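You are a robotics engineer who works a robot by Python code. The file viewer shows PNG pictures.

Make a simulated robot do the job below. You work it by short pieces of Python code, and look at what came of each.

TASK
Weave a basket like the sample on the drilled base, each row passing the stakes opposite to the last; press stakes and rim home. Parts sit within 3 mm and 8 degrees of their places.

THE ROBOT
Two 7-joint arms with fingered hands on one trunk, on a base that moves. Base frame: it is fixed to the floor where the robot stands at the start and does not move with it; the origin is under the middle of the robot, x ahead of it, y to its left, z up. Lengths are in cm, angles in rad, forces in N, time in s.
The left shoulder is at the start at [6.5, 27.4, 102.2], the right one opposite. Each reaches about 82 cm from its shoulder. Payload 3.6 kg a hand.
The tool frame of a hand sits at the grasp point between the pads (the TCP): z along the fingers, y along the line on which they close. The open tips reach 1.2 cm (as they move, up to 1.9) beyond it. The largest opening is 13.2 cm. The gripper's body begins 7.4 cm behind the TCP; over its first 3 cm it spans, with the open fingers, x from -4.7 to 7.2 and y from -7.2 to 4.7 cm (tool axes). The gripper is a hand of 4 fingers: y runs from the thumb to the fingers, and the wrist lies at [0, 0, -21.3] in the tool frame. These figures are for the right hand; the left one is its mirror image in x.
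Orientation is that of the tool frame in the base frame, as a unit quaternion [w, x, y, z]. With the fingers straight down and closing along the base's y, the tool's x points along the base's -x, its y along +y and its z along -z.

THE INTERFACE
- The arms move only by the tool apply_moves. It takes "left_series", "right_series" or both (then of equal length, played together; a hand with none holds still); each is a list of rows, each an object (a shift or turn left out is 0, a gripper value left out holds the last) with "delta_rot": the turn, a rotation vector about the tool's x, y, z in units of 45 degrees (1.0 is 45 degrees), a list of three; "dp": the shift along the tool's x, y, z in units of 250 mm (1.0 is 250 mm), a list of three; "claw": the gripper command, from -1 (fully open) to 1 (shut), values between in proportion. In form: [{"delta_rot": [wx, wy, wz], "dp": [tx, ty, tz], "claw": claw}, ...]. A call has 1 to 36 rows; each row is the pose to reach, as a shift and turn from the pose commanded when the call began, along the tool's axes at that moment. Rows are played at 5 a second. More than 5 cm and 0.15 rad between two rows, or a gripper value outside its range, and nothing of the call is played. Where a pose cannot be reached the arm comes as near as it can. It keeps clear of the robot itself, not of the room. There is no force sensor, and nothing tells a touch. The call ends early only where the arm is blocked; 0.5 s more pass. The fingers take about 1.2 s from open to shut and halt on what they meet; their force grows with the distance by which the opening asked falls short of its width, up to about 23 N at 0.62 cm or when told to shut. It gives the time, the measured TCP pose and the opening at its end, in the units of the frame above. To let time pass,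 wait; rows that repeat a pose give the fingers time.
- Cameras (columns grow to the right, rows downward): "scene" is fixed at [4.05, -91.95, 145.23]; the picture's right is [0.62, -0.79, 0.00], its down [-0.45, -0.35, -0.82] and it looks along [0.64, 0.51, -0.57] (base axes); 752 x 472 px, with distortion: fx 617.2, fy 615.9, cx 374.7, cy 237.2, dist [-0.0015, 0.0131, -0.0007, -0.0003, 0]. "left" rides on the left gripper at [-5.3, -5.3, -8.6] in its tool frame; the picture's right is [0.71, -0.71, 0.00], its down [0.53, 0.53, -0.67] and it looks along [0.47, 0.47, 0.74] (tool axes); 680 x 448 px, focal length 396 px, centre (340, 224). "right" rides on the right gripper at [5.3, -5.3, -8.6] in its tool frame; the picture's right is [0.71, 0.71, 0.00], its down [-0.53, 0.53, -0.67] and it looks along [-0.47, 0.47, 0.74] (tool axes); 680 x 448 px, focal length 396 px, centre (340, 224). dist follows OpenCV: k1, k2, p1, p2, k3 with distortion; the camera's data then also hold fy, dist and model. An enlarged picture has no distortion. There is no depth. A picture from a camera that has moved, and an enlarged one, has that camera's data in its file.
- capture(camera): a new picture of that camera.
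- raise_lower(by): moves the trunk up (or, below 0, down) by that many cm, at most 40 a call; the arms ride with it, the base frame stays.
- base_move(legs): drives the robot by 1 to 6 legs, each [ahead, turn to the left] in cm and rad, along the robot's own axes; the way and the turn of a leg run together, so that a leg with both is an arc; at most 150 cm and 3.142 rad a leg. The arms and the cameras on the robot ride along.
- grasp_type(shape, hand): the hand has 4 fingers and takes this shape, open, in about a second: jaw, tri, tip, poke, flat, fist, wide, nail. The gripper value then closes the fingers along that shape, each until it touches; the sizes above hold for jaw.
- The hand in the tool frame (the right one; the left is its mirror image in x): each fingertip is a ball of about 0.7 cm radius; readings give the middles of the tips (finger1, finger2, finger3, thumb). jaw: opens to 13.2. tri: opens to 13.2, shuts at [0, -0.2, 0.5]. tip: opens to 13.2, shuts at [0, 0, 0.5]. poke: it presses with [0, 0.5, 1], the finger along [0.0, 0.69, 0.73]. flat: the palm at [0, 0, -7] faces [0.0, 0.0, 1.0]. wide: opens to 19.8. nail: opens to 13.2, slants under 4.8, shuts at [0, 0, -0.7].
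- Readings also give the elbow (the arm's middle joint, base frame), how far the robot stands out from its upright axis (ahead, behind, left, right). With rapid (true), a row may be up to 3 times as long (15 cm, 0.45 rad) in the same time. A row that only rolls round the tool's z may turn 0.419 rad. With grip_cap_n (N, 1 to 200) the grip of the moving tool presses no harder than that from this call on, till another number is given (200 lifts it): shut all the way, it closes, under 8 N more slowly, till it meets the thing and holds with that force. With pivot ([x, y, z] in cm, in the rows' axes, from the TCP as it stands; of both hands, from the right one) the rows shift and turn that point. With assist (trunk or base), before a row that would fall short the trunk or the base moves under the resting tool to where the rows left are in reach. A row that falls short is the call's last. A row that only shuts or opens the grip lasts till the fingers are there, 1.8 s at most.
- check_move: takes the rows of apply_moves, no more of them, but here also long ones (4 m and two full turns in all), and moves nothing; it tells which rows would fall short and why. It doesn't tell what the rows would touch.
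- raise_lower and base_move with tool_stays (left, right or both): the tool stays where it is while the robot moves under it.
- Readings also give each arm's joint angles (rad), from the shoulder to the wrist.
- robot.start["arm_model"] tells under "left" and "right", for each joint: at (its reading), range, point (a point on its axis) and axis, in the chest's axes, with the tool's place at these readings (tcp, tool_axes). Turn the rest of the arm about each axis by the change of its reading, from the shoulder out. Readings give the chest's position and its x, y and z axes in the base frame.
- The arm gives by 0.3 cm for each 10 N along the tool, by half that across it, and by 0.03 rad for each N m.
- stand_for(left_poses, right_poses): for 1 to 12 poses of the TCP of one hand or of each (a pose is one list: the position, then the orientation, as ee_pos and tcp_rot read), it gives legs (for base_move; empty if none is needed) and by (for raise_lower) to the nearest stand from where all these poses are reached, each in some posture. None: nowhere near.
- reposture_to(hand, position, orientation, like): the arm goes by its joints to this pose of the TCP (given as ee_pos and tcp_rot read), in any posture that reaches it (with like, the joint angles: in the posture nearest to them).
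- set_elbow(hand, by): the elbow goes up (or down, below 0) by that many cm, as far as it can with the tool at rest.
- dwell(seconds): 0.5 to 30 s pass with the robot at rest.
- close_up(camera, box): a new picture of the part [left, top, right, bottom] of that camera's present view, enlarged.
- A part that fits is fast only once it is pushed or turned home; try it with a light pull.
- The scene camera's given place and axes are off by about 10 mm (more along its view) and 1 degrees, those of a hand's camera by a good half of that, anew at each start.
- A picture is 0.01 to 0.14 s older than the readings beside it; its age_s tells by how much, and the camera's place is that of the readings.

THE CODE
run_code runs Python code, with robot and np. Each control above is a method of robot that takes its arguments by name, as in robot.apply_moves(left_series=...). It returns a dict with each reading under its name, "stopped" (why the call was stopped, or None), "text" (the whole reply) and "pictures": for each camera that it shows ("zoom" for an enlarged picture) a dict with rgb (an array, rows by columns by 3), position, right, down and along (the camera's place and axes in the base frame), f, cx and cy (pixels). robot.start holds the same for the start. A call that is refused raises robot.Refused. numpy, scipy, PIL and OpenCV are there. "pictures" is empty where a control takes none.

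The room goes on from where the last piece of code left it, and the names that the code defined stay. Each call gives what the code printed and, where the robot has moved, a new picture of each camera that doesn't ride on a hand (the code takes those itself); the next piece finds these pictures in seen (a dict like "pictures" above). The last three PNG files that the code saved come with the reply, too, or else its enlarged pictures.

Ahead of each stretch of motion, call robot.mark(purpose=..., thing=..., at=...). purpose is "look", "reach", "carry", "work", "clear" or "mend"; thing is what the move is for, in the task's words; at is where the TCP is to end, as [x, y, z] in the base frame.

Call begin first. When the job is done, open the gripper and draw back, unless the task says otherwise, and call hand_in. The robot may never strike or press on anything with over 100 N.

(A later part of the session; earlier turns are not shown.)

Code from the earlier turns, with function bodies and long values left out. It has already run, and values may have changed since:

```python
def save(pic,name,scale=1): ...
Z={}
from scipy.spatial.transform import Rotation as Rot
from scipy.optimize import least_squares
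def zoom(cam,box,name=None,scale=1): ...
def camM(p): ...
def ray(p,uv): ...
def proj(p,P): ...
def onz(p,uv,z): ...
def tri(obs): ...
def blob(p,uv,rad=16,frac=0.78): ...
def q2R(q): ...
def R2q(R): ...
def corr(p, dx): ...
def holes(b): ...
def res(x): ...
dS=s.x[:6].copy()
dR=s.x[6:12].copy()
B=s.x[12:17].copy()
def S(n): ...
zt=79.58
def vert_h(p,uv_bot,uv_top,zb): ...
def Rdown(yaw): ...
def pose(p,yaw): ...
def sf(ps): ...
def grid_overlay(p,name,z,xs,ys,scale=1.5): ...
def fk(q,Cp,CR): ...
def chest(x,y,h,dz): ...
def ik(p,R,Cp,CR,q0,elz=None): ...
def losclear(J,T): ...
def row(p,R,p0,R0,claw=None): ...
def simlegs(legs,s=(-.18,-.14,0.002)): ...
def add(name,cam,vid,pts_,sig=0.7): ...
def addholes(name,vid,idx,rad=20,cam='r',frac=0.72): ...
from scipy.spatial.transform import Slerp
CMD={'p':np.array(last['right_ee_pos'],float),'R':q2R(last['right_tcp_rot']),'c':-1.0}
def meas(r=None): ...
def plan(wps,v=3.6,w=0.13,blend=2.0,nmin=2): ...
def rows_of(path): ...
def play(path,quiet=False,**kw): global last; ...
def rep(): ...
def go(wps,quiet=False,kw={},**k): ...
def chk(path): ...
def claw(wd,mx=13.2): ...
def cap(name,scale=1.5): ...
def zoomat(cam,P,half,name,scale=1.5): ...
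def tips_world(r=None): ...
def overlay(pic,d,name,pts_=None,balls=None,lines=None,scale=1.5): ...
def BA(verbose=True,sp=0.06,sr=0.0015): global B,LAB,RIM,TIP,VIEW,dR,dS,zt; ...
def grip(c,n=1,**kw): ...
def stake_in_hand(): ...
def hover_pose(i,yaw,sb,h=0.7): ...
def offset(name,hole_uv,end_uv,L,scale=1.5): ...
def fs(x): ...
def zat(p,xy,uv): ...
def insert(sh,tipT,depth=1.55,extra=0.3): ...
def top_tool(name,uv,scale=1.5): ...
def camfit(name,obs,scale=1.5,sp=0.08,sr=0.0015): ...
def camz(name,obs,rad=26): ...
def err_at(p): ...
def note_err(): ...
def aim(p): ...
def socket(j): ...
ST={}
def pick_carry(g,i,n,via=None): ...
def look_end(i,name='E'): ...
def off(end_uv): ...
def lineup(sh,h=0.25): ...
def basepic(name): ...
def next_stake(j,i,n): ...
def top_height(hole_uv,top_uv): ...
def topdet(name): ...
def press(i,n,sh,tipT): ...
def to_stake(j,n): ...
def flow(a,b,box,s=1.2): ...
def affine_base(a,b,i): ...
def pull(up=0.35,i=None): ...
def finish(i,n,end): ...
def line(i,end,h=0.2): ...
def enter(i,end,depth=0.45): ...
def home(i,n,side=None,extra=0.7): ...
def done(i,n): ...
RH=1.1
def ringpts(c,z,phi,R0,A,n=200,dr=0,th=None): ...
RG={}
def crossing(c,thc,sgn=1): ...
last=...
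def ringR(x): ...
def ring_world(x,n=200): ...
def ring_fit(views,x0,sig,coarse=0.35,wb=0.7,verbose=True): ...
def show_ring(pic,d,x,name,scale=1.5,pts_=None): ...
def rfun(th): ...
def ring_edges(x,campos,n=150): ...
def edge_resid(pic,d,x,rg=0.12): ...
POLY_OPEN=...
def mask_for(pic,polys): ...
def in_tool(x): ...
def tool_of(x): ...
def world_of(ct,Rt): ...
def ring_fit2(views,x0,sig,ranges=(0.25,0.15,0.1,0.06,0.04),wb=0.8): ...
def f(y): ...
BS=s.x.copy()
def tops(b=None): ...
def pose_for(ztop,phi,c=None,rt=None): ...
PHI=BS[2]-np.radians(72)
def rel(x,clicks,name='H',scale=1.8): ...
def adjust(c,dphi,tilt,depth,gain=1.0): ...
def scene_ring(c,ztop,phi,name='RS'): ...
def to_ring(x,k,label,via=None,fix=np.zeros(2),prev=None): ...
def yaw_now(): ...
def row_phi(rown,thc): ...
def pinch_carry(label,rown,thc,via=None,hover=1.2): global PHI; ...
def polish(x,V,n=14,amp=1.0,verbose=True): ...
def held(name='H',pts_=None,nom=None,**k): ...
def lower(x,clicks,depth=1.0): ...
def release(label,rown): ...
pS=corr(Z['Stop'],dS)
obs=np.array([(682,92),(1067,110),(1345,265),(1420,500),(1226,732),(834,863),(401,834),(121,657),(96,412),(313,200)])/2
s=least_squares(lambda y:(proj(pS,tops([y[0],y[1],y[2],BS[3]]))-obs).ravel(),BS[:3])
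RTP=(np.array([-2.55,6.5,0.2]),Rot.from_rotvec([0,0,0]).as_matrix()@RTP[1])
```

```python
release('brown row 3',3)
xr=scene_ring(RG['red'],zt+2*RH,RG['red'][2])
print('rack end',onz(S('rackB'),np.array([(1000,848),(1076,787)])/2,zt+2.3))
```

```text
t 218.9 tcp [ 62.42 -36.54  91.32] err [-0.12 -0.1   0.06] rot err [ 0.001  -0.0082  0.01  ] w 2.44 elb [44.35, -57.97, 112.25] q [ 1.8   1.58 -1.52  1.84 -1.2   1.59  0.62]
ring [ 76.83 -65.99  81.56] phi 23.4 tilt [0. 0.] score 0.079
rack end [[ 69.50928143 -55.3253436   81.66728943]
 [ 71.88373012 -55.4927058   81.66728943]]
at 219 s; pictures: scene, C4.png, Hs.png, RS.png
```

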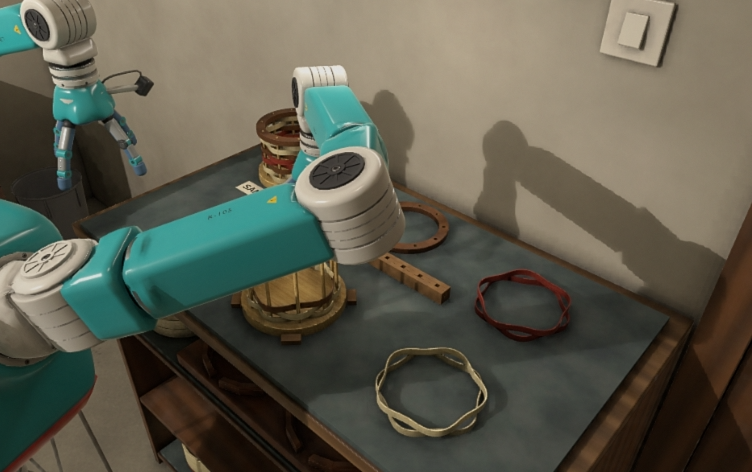

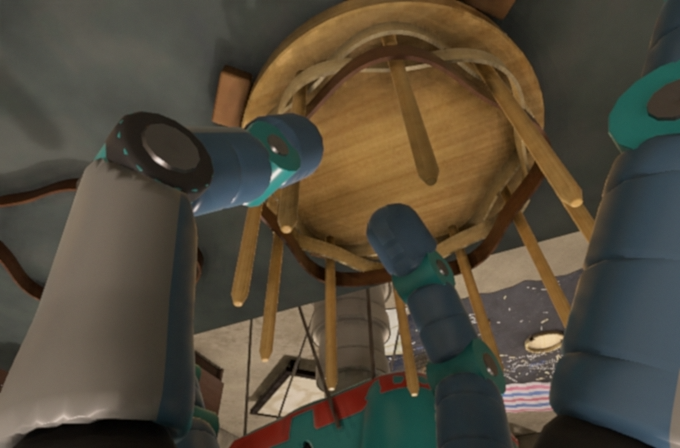

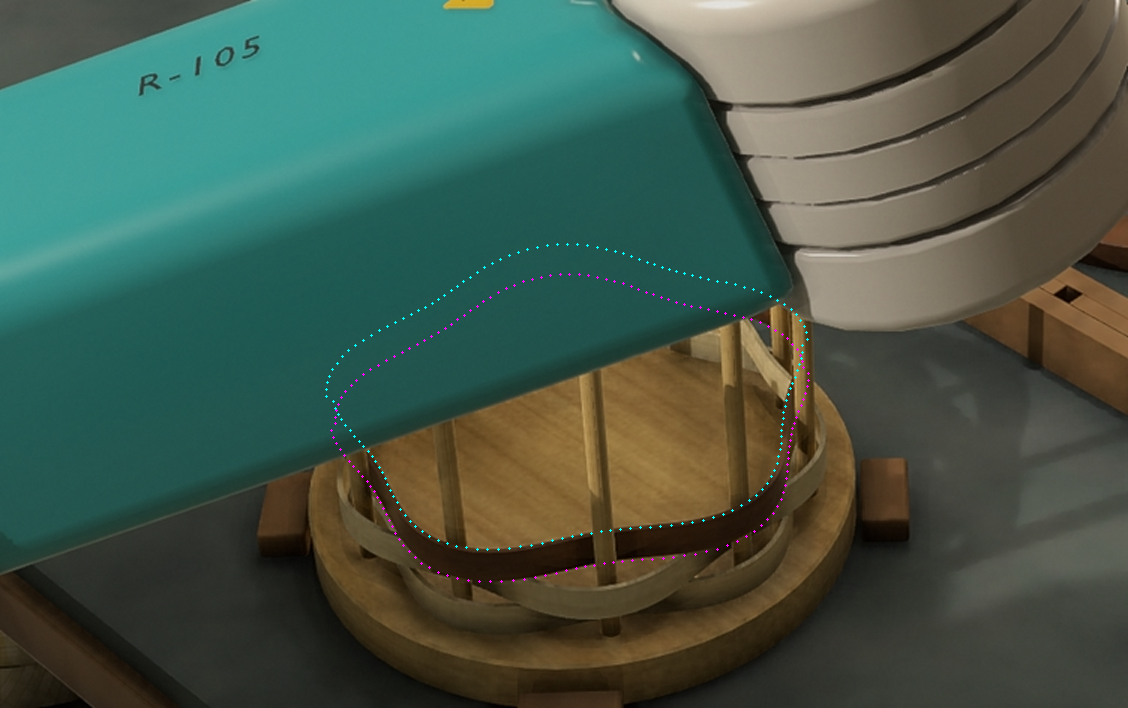

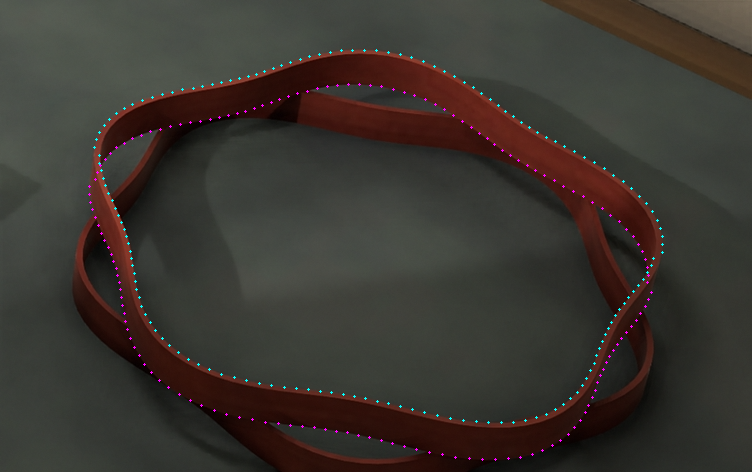

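```python
def to_ring(x,k,label,via=None,fix=np.zeros(2),dpsi=0,wd=2.4):
    xy,psi=crossing(x[:2]+fix,np.degrees(x[3])+18+72*k);psi+=dpsi;g=np.r_[xy,x[2]+0.14];R=Rdown(psi);a=CMD['p']
    print('grasp',g.round(2),round(psi,1))
    robot.mark(purpose='reach',thing=label,at=list(g))
    pts_=[np.r_[a[:2],93.8]]+[np.array(v,float) for v in via or []]+[np.r_[aim(g)[:2],g[2]+4.5]]
    Ls=np.r_[0,np.cumsum([np.linalg.norm(b-a_) for a_,b in zip(pts_,pts_[1:])])];sl=Slerp([0,Ls[-1]],Rot.from_matrix([CMD['R'],R]))
    w=[(pts_[0],None,None,1.8)]+[(q,sl(l).as_matrix(),claw(wd)) for q,l in zip(pts_[1:],Ls[1:])]+[(aim(g),None,None,1.2)]
    path=plan(w,blend=1.8,w=0.14);assert chk(path);play(path);note_err()
    pic=zoom('right',[215,85,645,420],'G',1)
    x1=ring_fit([(pic,dR,mask_for(pic,POLY_OPEN))],x,[.4,.4,.3,.05,.004,.004],0.3);w=in_tool(x1);show_ring(pic,dR,x1,'G',1.5)
    ST['x1']=x1;ST['w']=w;return x1
x1=to_ring(xr,1,'red row 4',via=[(70,-51,93.5)],fix=np.array([0,-0.08]),wd=2.2)
```

```text
grasp [ 74.05 -59.64  81.7 ] 223.1
every row is in reach
right fingertips at the last pose, as now bent (base frame): [[80.6, -53.2, 82.2], [75.3, -60.9, 81.2], [67.2, -65.9, 82.4], [72.7, -58.2, 81.2]]
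t 223.8 tcp [ 74.09 -59.58  81.74] err [ 0.15 -0.15 -0.02] rot err [-0.003  -0.0033  0.0064] w 2.25 elb [45.23, -59.03, 106.78] q [ 1.45  1.55 -1.57  1.04 -1.23  1.41 -2.24]
ring [ 76.86 -66.15  81.5 ] phi 23.4 tilt [ 0.1 -0.1] score 0.074
band top in tool [-0.02  0.1   0.23] band dir -178.8 centre in tool [-2.51  6.67  0.27]
at 224 s; pictures: scene, G.png
```

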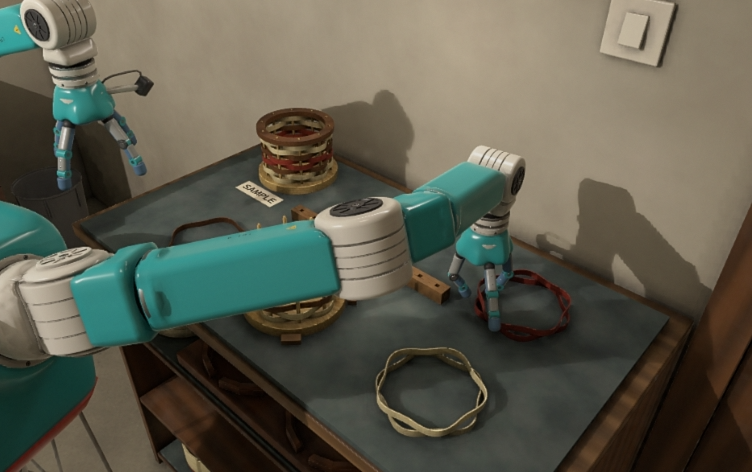

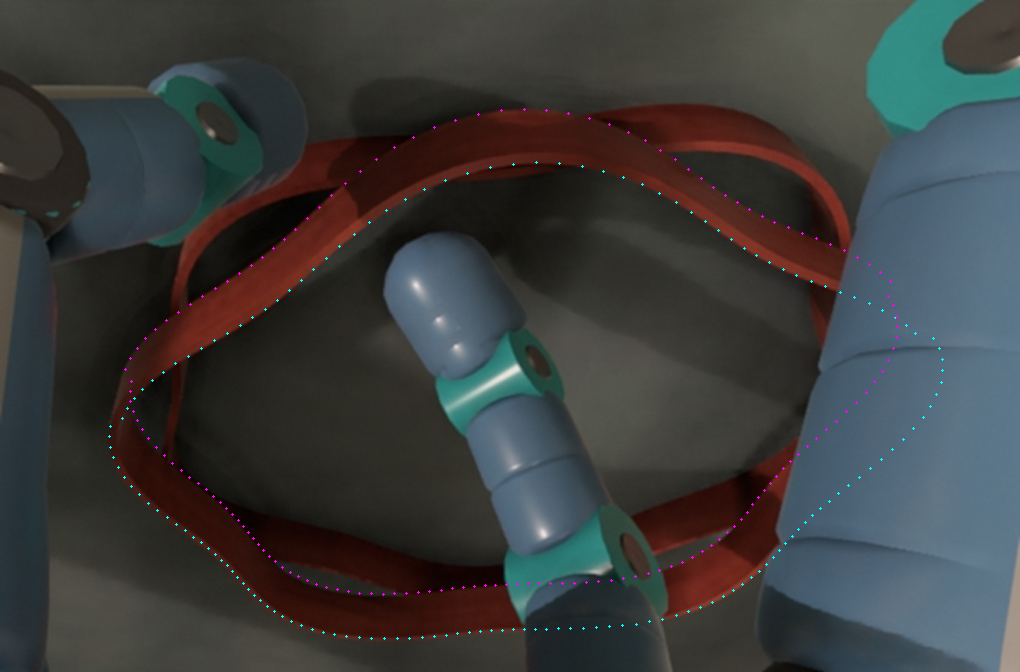

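```python
print(last['right_fingertips']);pinch_carry('red row 4',4,105)
```

```text
[[9.01, 0.0, -0.45], [-0.08, 1.89, 0.51], [-9.54, 0.02, -0.91], [-0.01, -1.81, 0.49]]
every row is in reach
right fingertips at the last pose, as now bent (base frame): [[61.0, -23.8, 94.2], [53.8, -30.0, 93.0], [45.9, -35.3, 94.3], [53.2, -29.2, 92.9]]
t 229.9 tcp [ 53.36 -29.47  93.52] err [-0.26 -0.07 -0.09] rot err [ 0.0021 -0.0001  0.006 ] w 0.0 elb [44.97, -56.3, 113.99] q [ 1.9   1.51 -1.4   2.2  -1.17  1.62 -0.83]
ring [ 55.38 -36.15  93.78] phi 89.4 tilt [-0.1 -1.7] score 0.069
band top in tool [-0.02 -0.04 -0.19] band dir -179.2 centre in tool [-2.45  6.53  0.14]
polished [ 55.49 -36.26  93.76] phi 89.3 tilt [ 0.4 -0.5] score 0.077
at 230 s; pictures: scene, H.png, Hs.png
```

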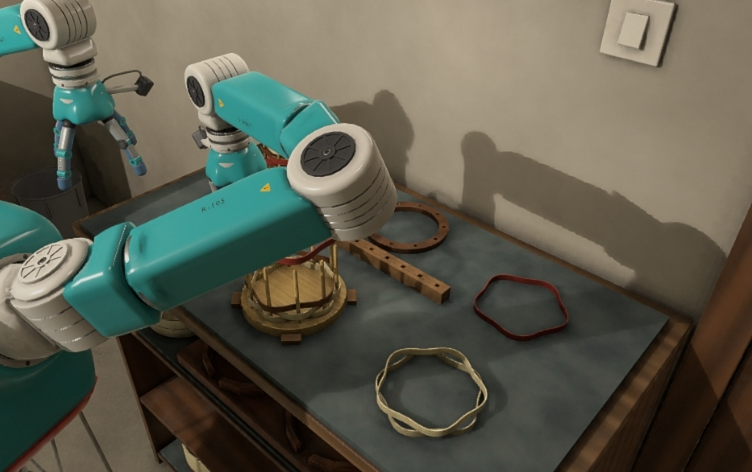

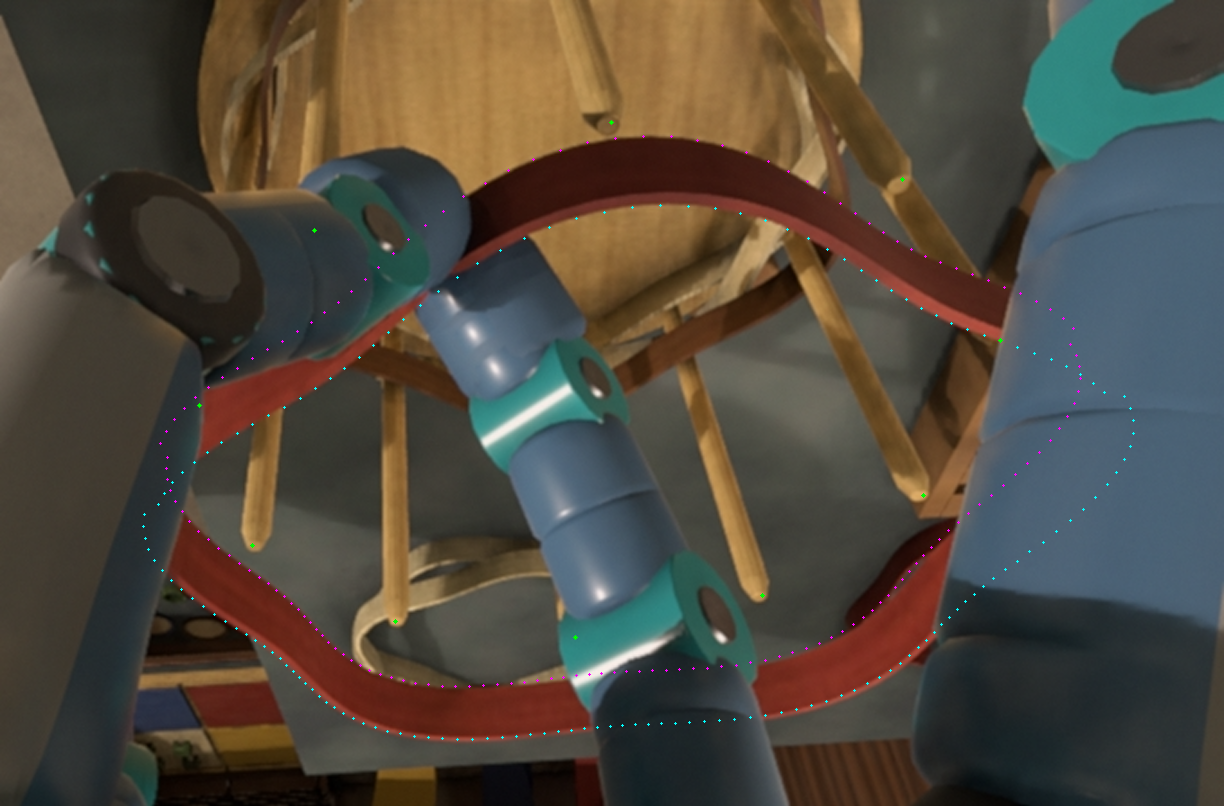

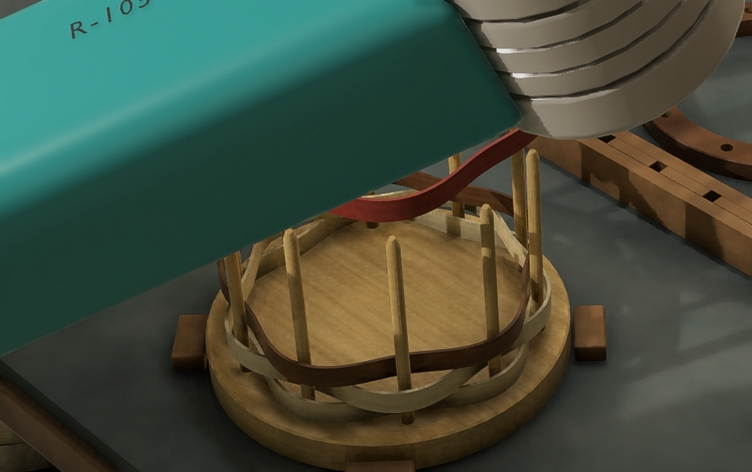

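```python
lower(ST['x'],[(608,124),(899,184),(918,495),(760,596),(396,621),(255,546)])
```

```text
[np.int64(9), np.int64(0), np.int64(2), np.int64(3), np.int64(5), np.int64(6)] resid 0.04 off [0.11 0.15] bottom over tops 1.32 dphi 2.4 tilt [ 0.4 -0.5]
t 232.0 tcp [ 53.72 -29.53  91.18] err [-0.08 -0.06 -0.08] rot err [-0.0013 -0.0027  0.008 ] w 0.0 elb [45.72, -56.07, 112.92] q [ 1.86  1.5  -1.42  2.21 -1.22  1.58 -0.78]
ring [ 55.44 -36.39  91.09] phi 86.8 tilt [2.5 1.1] score 0.072
band top in tool [-0.02  0.06 -0.23] band dir -178.5 centre in tool [-2.52  6.58  0.56]
polished [ 55.45 -36.43  91.06] phi 86.9 tilt [2.1 1.3] score 0.073
at 232 s; pictures: scene, H.png, Hs.png
```

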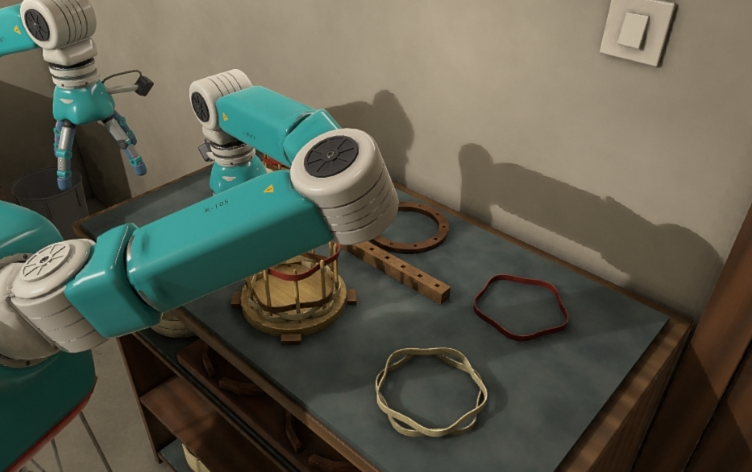

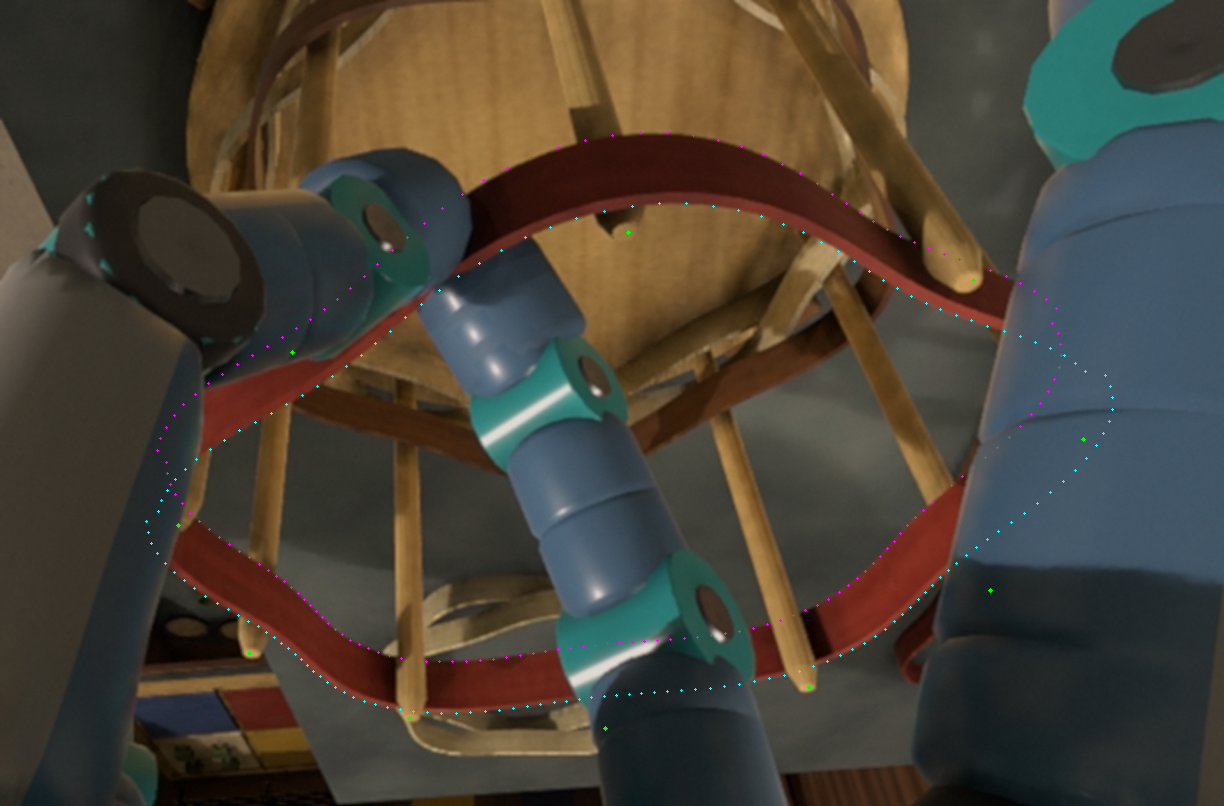

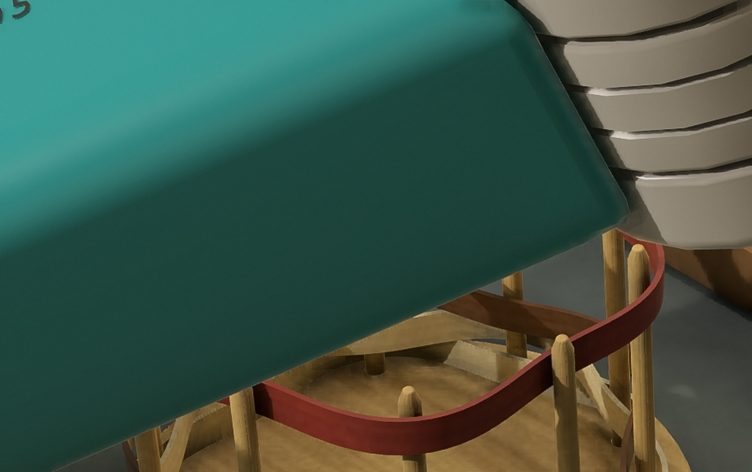

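```python
def release(label,rown,dn=0.3):
    robot.mark(purpose='clear',thing=label,at=list(meas()[0]-[0,0,dn]))
    a=CMD['p']-[0,0,dn];play(([(a,CMD['R'],1.0)] if dn else [])+[(a,CMD['R'],claw(2.4))])
    zoomat('scene',np.r_[tops(),holes(B)],15,'Hs',1);cap('C4',1)
    x0=np.array([BS[0],BS[1],B[2]+rown*RH,PHI,0,0]);show_ring(Z['Hs'],dS,x0,'Hs',1.5)
release('red row 4',4,0)
xr=scene_ring(RG['red'],zt+RH,RG['red'][2]+np.pi/5)
```

```text
t 233.5 tcp [ 53.72 -29.53  91.2 ] err [-0.08 -0.06 -0.06] rot err [-0.0013 -0.0028  0.0061] w 2.43 elb [45.35, -56.44, 113.05] q [ 1.86  1.5  -1.42  2.21 -1.22  1.58 -0.78]
ring [ 76.81 -65.82  80.47] phi 59.0 tilt [-0.1 -0. ] score 0.08
at 234 s; pictures: scene, C4.png, Hs.png, RS.png
```

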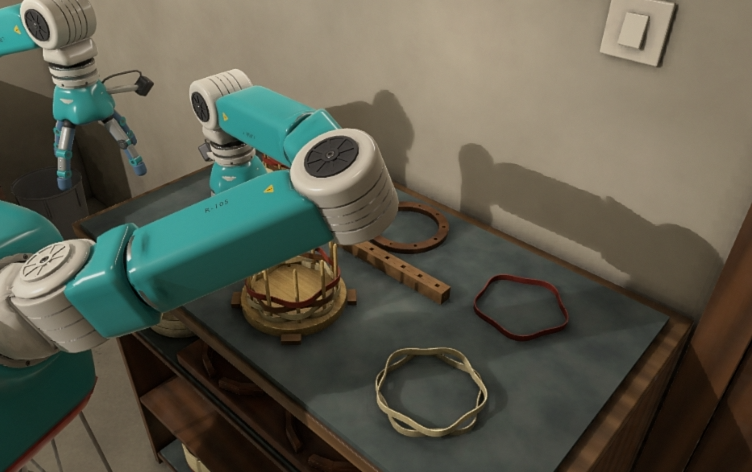

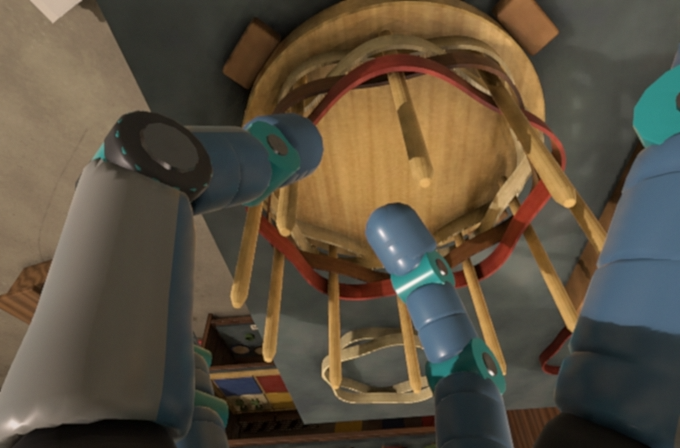

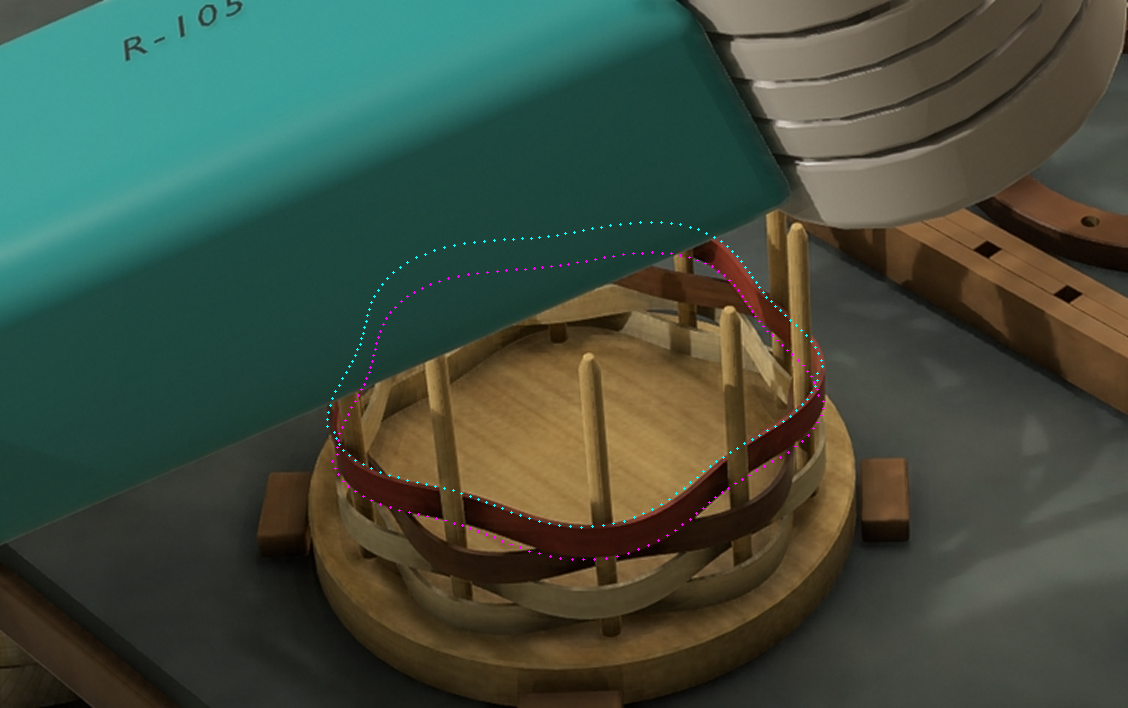

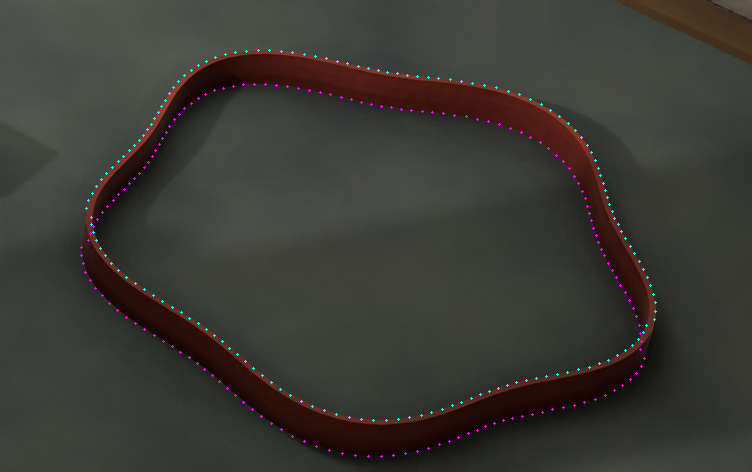

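```python
print(CMD, meas(), xr)
```

```text
{'p': array([ 53.79777878, -29.46850073,  91.25774338]), 'R': array([[ 0.82330809,  0.56735056,  0.01664721],
       [ 0.56719345, -0.8212694 , -0.06171027],
       [-0.02133951,  0.06024875, -0.99795527]]), 'c': 0.6363636363636364} (array([ 53.72, -29.53,  91.2 ]), array([[ 0.81987355,  0.57220169,  0.01981391],
       [ 0.57220169, -0.81769402, -0.06294219],
       [-0.01981391,  0.06294219, -0.99782047]])) [ 76.81031419 -65.82012545  80.46655829   1.02984903  -0.00102916  -0.00027896]
at 234 s; pictures: none, as the robot has not moved
```

```python
print(last['text'])
p,R=meas()
tw=tips_world()
print(tw)
tl=(np.array(list(tw.values()) if isinstance(tw,dict) else tw)-p)@R
print(tl.round(2))
xy,psi=crossing(xr[:2]+np.array([0,-0.08]),np.degrees(xr[3])+18+72);psi-=8
g=np.r_[xy,xr[2]+0.14];Rg=Rdown(psi);tg=g+tl@Rg.T
print(g,psi,tg.round(2))
zoomat('scene',np.r_[tg,[[70,-50,81]]],8,'A',1)
overlay(Z['A'],dS,'A',balls=tg,scale=1.5)
```

```text
clock: 233.5
left_ee_pos: [44.11, -7.66, 99.93]
left_tcp_rot: [-0.001, -0.157, 0.988, 0.0]
left_grip_width: 13.19
left_shape: jaw
left_fingertips: [[-7.27, 0.07, 0.51], [-0.02, 7.23, 0.45], [7.32, 0.0, 0.5], [0.0, -7.29, 0.53]]
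left_joint angles: [2.005, 0.311, -0.99, 1.491, -1.274, 1.854, 0.126]
left_elbow: [36.02, 18.63, 112.42]
right_ee_pos: [53.72, -29.53, 91.2]
right_tcp_rot: [0.033, 0.953, 0.3, 0.0]
right_grip_width: 2.43
right_shape: tip
right_fingertips: [[9.6, -0.03, -0.83], [-0.01, 1.94, 0.54], [-8.88, -0.01, -0.41], [0.0, -1.81, 0.47]]
right_joint angles: [1.855, 1.503, -1.421, 2.211, -1.216, 1.578, -0.778]
right_elbow: [45.35, -56.44, 113.05]
right joints allow a turn about the tool's z of: [3.84, -2.269]
trunk travel left (down, up): [-27.8, 39.7]
robot x, y, heading: [9.15, -12.42, 0.317]
stands out: [47.2, 25.7, 34.6, 60.0]
chest position: [11.37, -11.54, 100.06]
chest axes: [[0.9443, 0.3087, -0.1139], [-0.3107, 0.9505, 0.0001], [0.1083, 0.0353, 0.9935]]
[[ 61.5571745  -23.96009098  91.83608919]
 [ 54.83257205 -31.1560372   90.78348293]
 [ 46.42567715 -34.57716773  91.78442449]
 [ 52.69362749 -28.07955665  90.61709902]]
[[ 9.6  -0.03 -0.83]
 [-0.01  1.94  0.54]
 [-8.88 -0.01 -0.41]
 [-0.   -1.81  0.47]]
[ 70.80976539 -62.29548759  80.60655829] 250.6598270293407 [[ 73.96 -53.23  81.44]
 [ 72.64 -62.95  80.07]
 [ 67.86 -70.67  81.02]
 [ 69.1  -61.7   80.14]]
at 234 s; pictures: A.png
```

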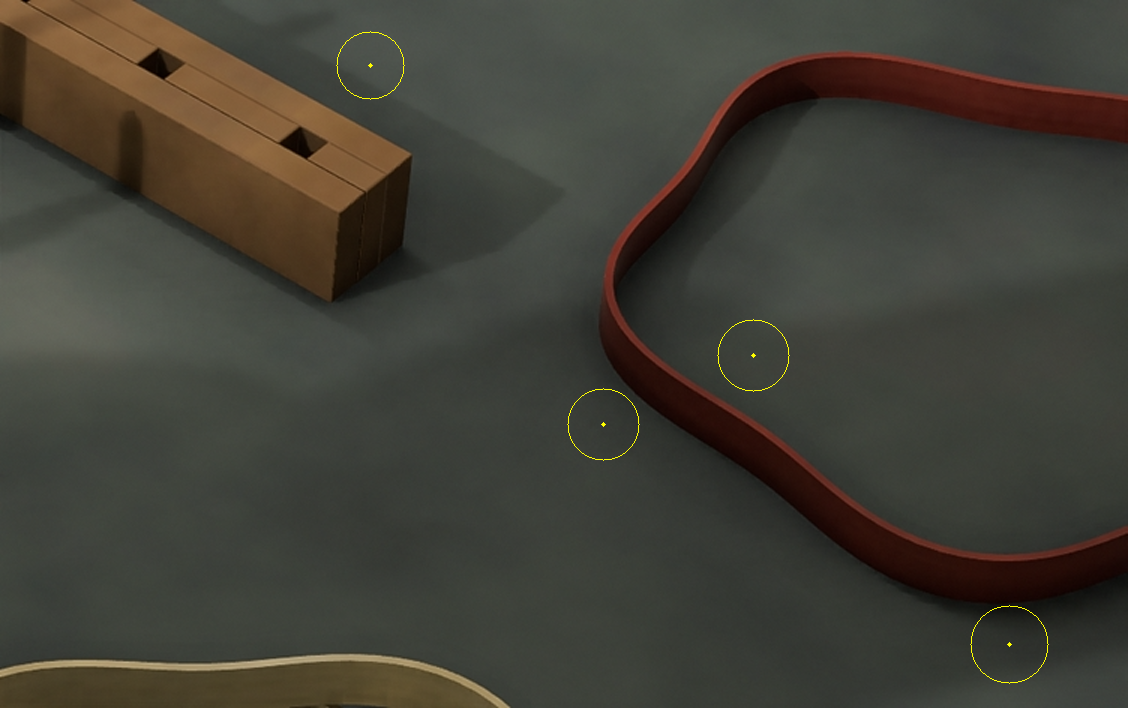

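```python
x1=to_ring(xr,1,'red row 5',via=[(66,-48,94),(69.5,-57,92.5)],fix=np.array([0,-0.08]),dpsi=-8)
```

```text
grasp [ 70.81 -62.3   80.61] 250.7
every row is in reach
right fingertips at the last pose, as now bent (base frame): [[73.8, -53.2, 81.3], [72.5, -62.8, 80.0], [67.8, -70.6, 80.9], [69.0, -61.6, 80.0]]
t 237.7 tcp [ 70.62 -62.13  80.66] err [-0.07  0.    0.07] rot err [ 0.0007 -0.0044  0.0066] w 2.43 elb [42.12, -61.27, 107.49] q [ 1.38  1.67 -1.57  1.18 -1.21  1.34 -2.74]
ring [ 76.85 -66.04  80.52] phi 59.3 tilt [-0.1 -0.2] score 0.075
band top in tool [0.03 0.27 0.16] band dir 174.8 centre in tool [-1.67  7.16  0.16]
at 238 s; pictures: scene, G.png
```

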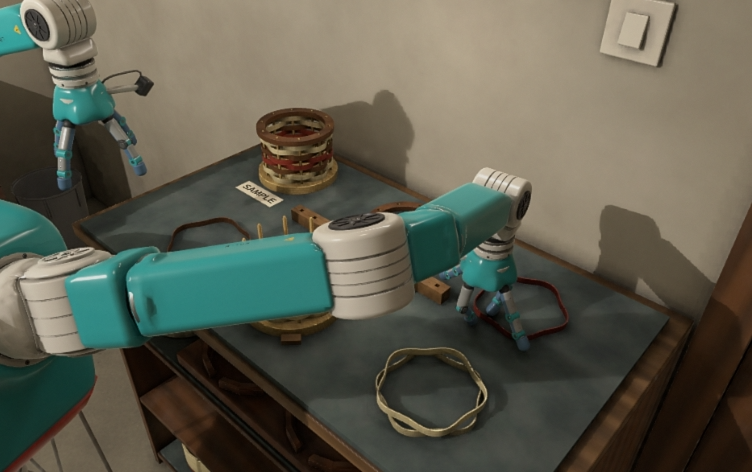

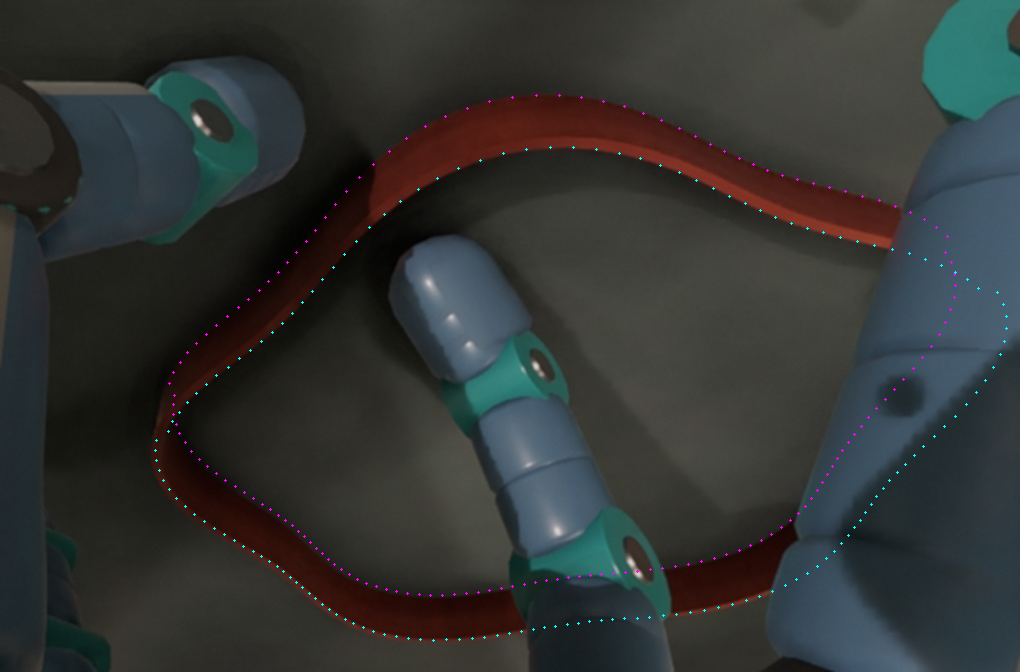

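```python
pinch_carry('red row 5',5,141)
```

```text
every row is in reach
right fingertips at the last pose, as now bent (base frame): [[52.5, -23.0, 94.0], [50.4, -32.1, 93.1], [47.1, -40.9, 94.4], [49.3, -31.8, 92.9]]
t 244.2 tcp [ 49.93 -32.06  93.49] err [-0.13 -0.28 -0.13] rot err [-0.0018  0.0027  0.004 ] w 0.0 elb [41.83, -59.61, 113.62] q [ 1.91  1.66 -1.36  2.36 -1.14  1.59 -1.44]
ring [ 55.81 -35.64  93.63] phi 131.5 tilt [-0.2 -1.2] score 0.077
band top in tool [-0.02 -0.14 -0.01] band dir 174.6 centre in tool [-1.73  6.66  0.27]
polished [ 55.81 -35.63  93.63] phi 131.4 tilt [-0.2 -1.2] score 0.077
at 244 s; pictures: scene, H.png, Hs.png
```

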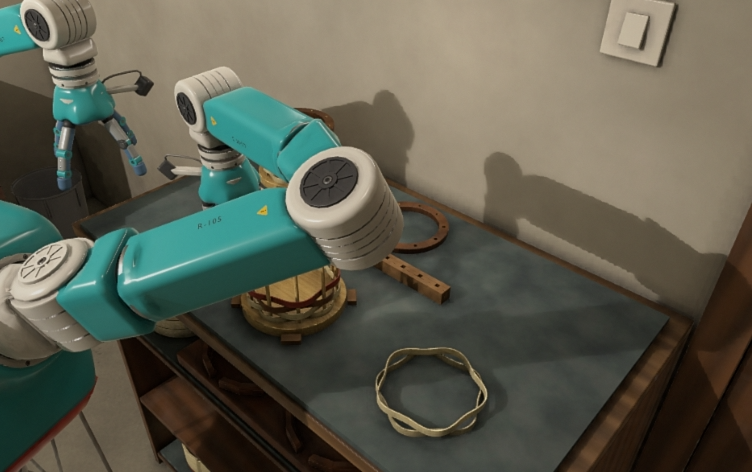

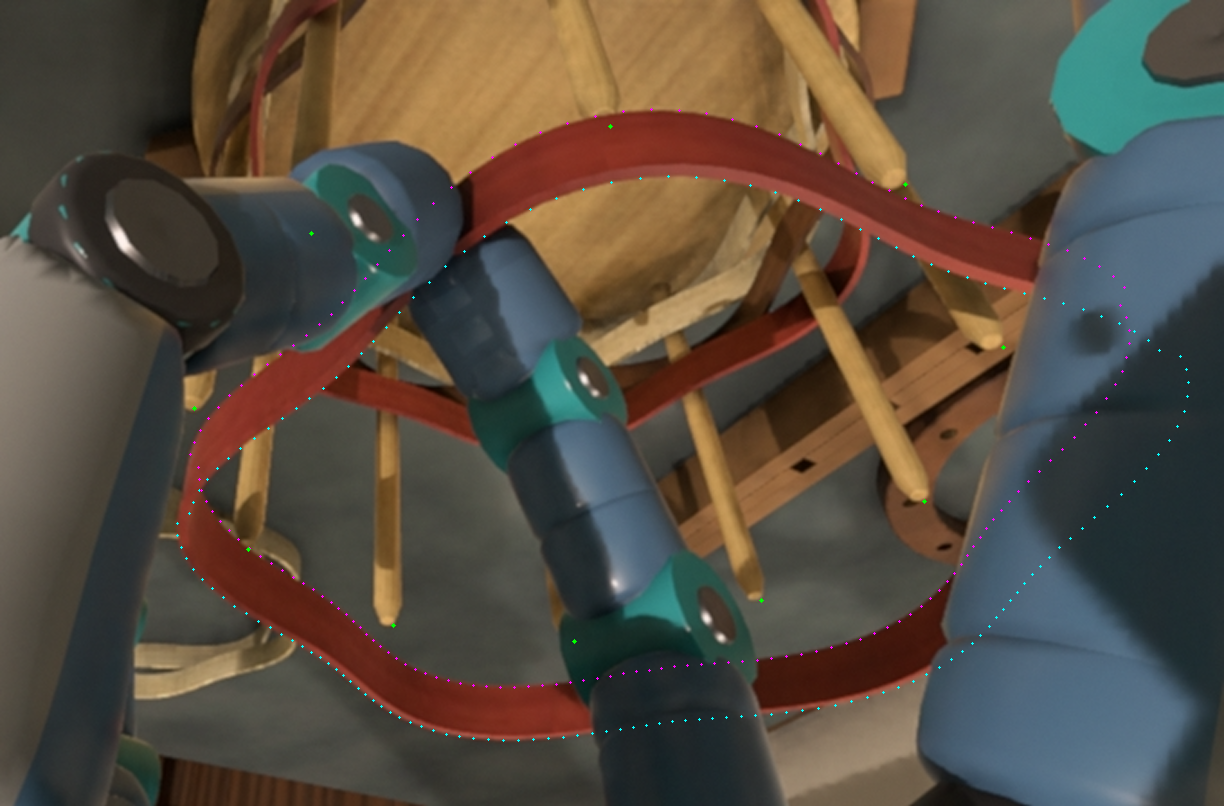

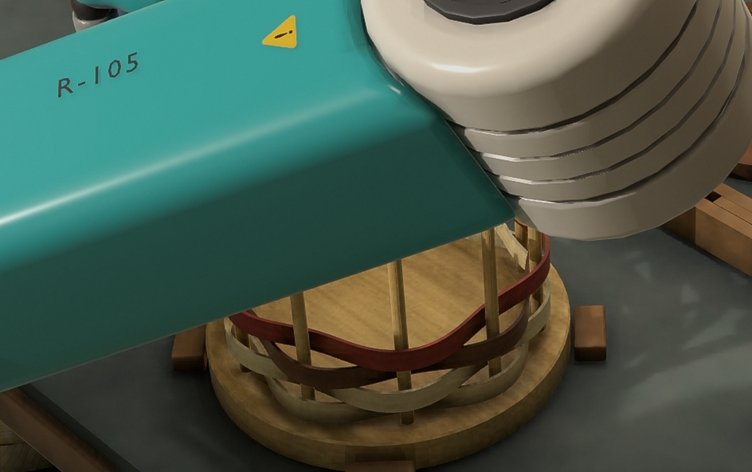

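```python
print(np.degrees(PHI))
c,dphi,tilt=rel(ST['x'],[(895,182),(991,343),(918,496),(755,595),(388,621),(191,405)])
rt=ST['rt'];w_=adjust(c,dphi,tilt,-0.3)[:1];w_=[(w_[0][0],w_[0][1],None,0.6)]
go(w_,blend=1.0);ST['x']=held(pts_=tops(),nom=rt)
```

```text
122.861403653379
[np.int64(9), np.int64(0), np.int64(1), np.int64(2), np.int64(4), np.int64(6)] resid 0.03 off [0.47 0.74] bottom over tops 1.25 dphi 8.6 tilt [-0.2 -1.3]
t 245.2 tcp [ 50.1  -31.84  92.58] err [-0.07 -0.17 -0.23] rot err [-0.0038 -0.0029  0.0031] w 0.0 elb [42.03, -59.26, 113.45] q [ 1.89  1.64 -1.38  2.35 -1.15  1.58 -1.29]
ring [ 55.44 -36.17  92.65] phi 123.5 tilt [ 0.2 -0.1] score 0.078
band top in tool [-0.03 -0.13 -0.08] band dir 173.5 centre in tool [-1.62  6.68  0.23]
polished [ 55.44 -36.18  92.65] phi 123.4 tilt [ 0.2 -0.1] score 0.077
at 245 s; pictures: scene, H.png
```

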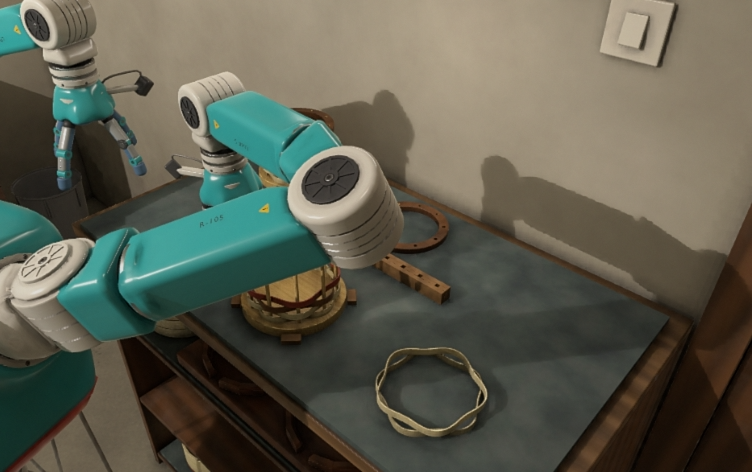

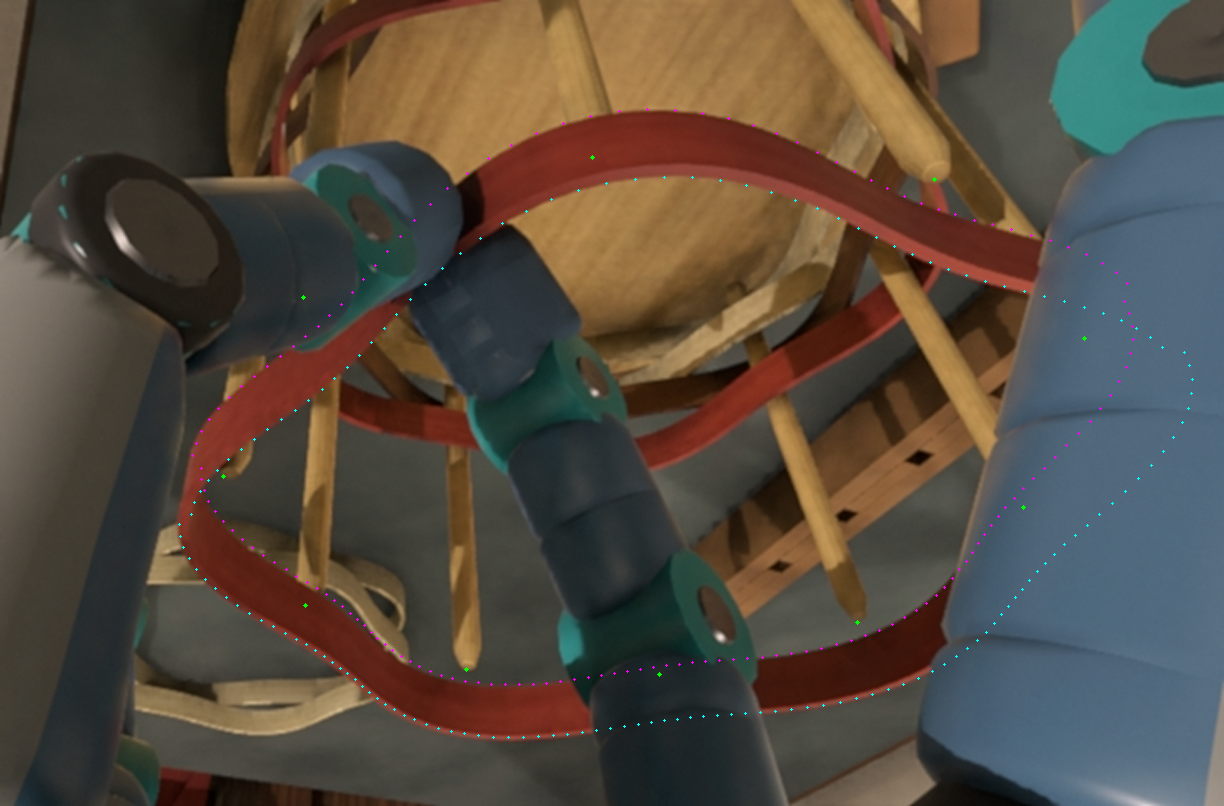

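```python
lower(ST['x'],[(936,171),(857,616),(467,665),(229,472)])
```

```text
[np.int64(9), np.int64(2), np.int64(4), np.int64(6)] resid 0.03 off [0.01 0.09] bottom over tops 0.24 dphi 0.6 tilt [ 0.2 -0.2]
t 246.5 tcp [ 50.15 -31.73  91.41] err [-0.06 -0.02 -0.16] rot err [-0.0008 -0.0013  0.0057] w 0.0 elb [42.32, -59.27, 112.67] q [ 1.86  1.64 -1.39  2.36 -1.18  1.55 -1.27]
ring [ 55.42 -36.48  91.43] phi 122.0 tilt [-0.1  0.2] score 0.075
band top in tool [ 0.02  0.01 -0.03] band dir 177.3 centre in tool [-1.97  6.81  0.27]
polished [ 55.44 -36.49  91.42] phi 122.2 tilt [-0.4  0.1] score 0.075
at 246 s; pictures: scene, H.png, Hs.png
```

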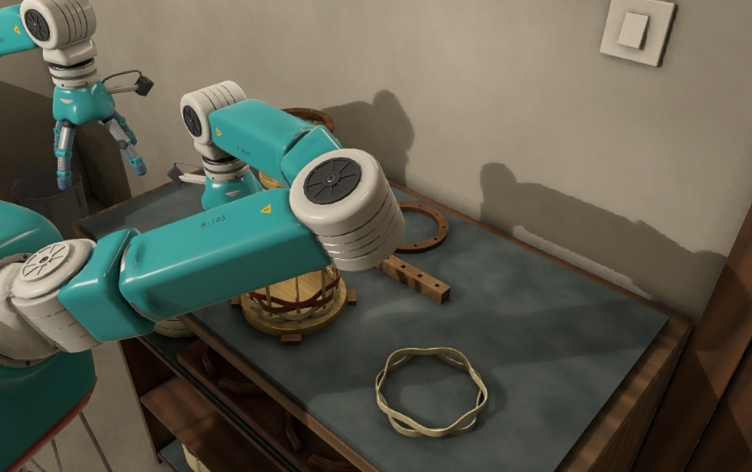

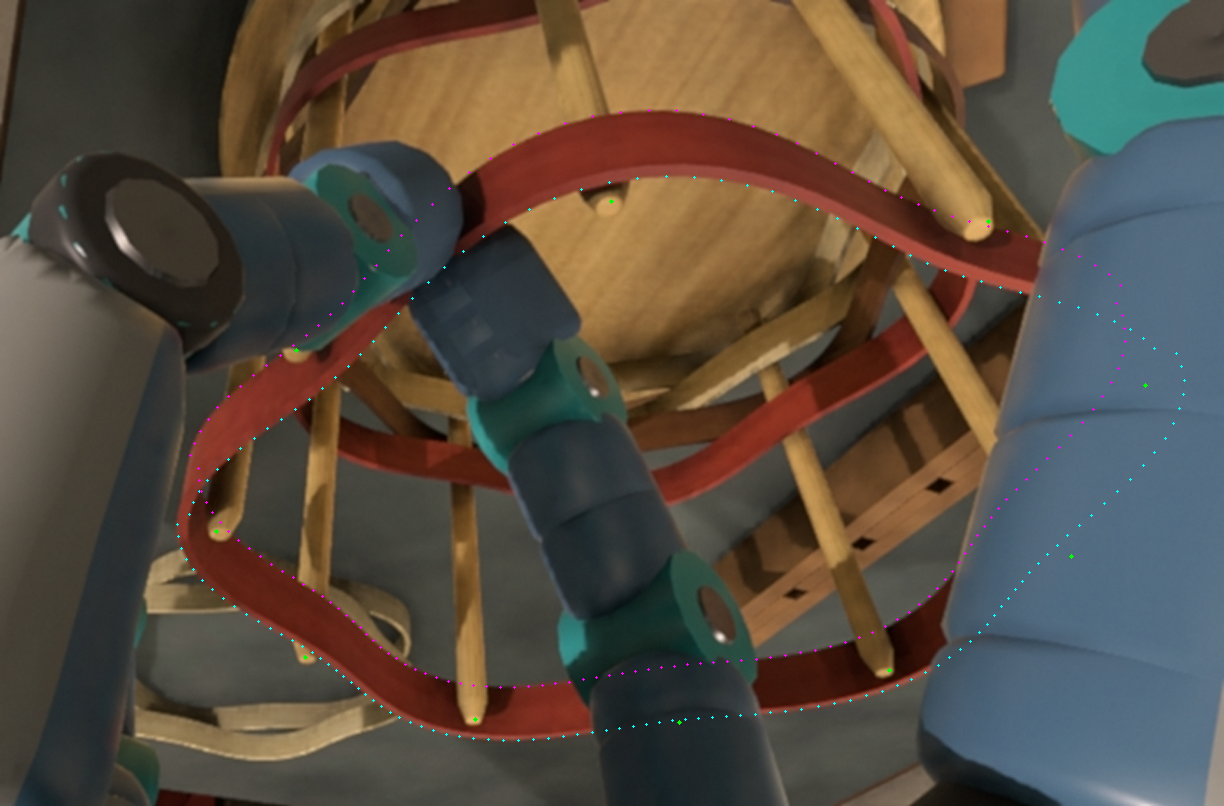

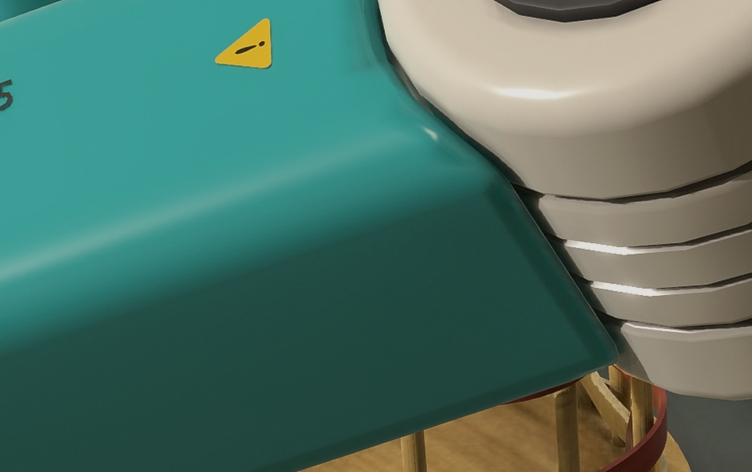

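```python
release('red row 5',5,dn=0.2)
zoomat('scene',np.array([[56.7+8*np.cos(t),-13.55+8*np.sin(t),80.5] for t in np.arange(0,6.3,.5)]),8,'RS',1)
```

```text
t 248.1 tcp [ 50.1  -31.76  91.21] err [-0.11 -0.05 -0.16] rot err [ 0.0013 -0.0047  0.0074] w 2.43 elb [42.39, -58.92, 113.08] q [ 1.86  1.64 -1.39  2.37 -1.18  1.55 -1.27]
at 248 s; pictures: scene, C4.png, Hs.png, RS.png
```

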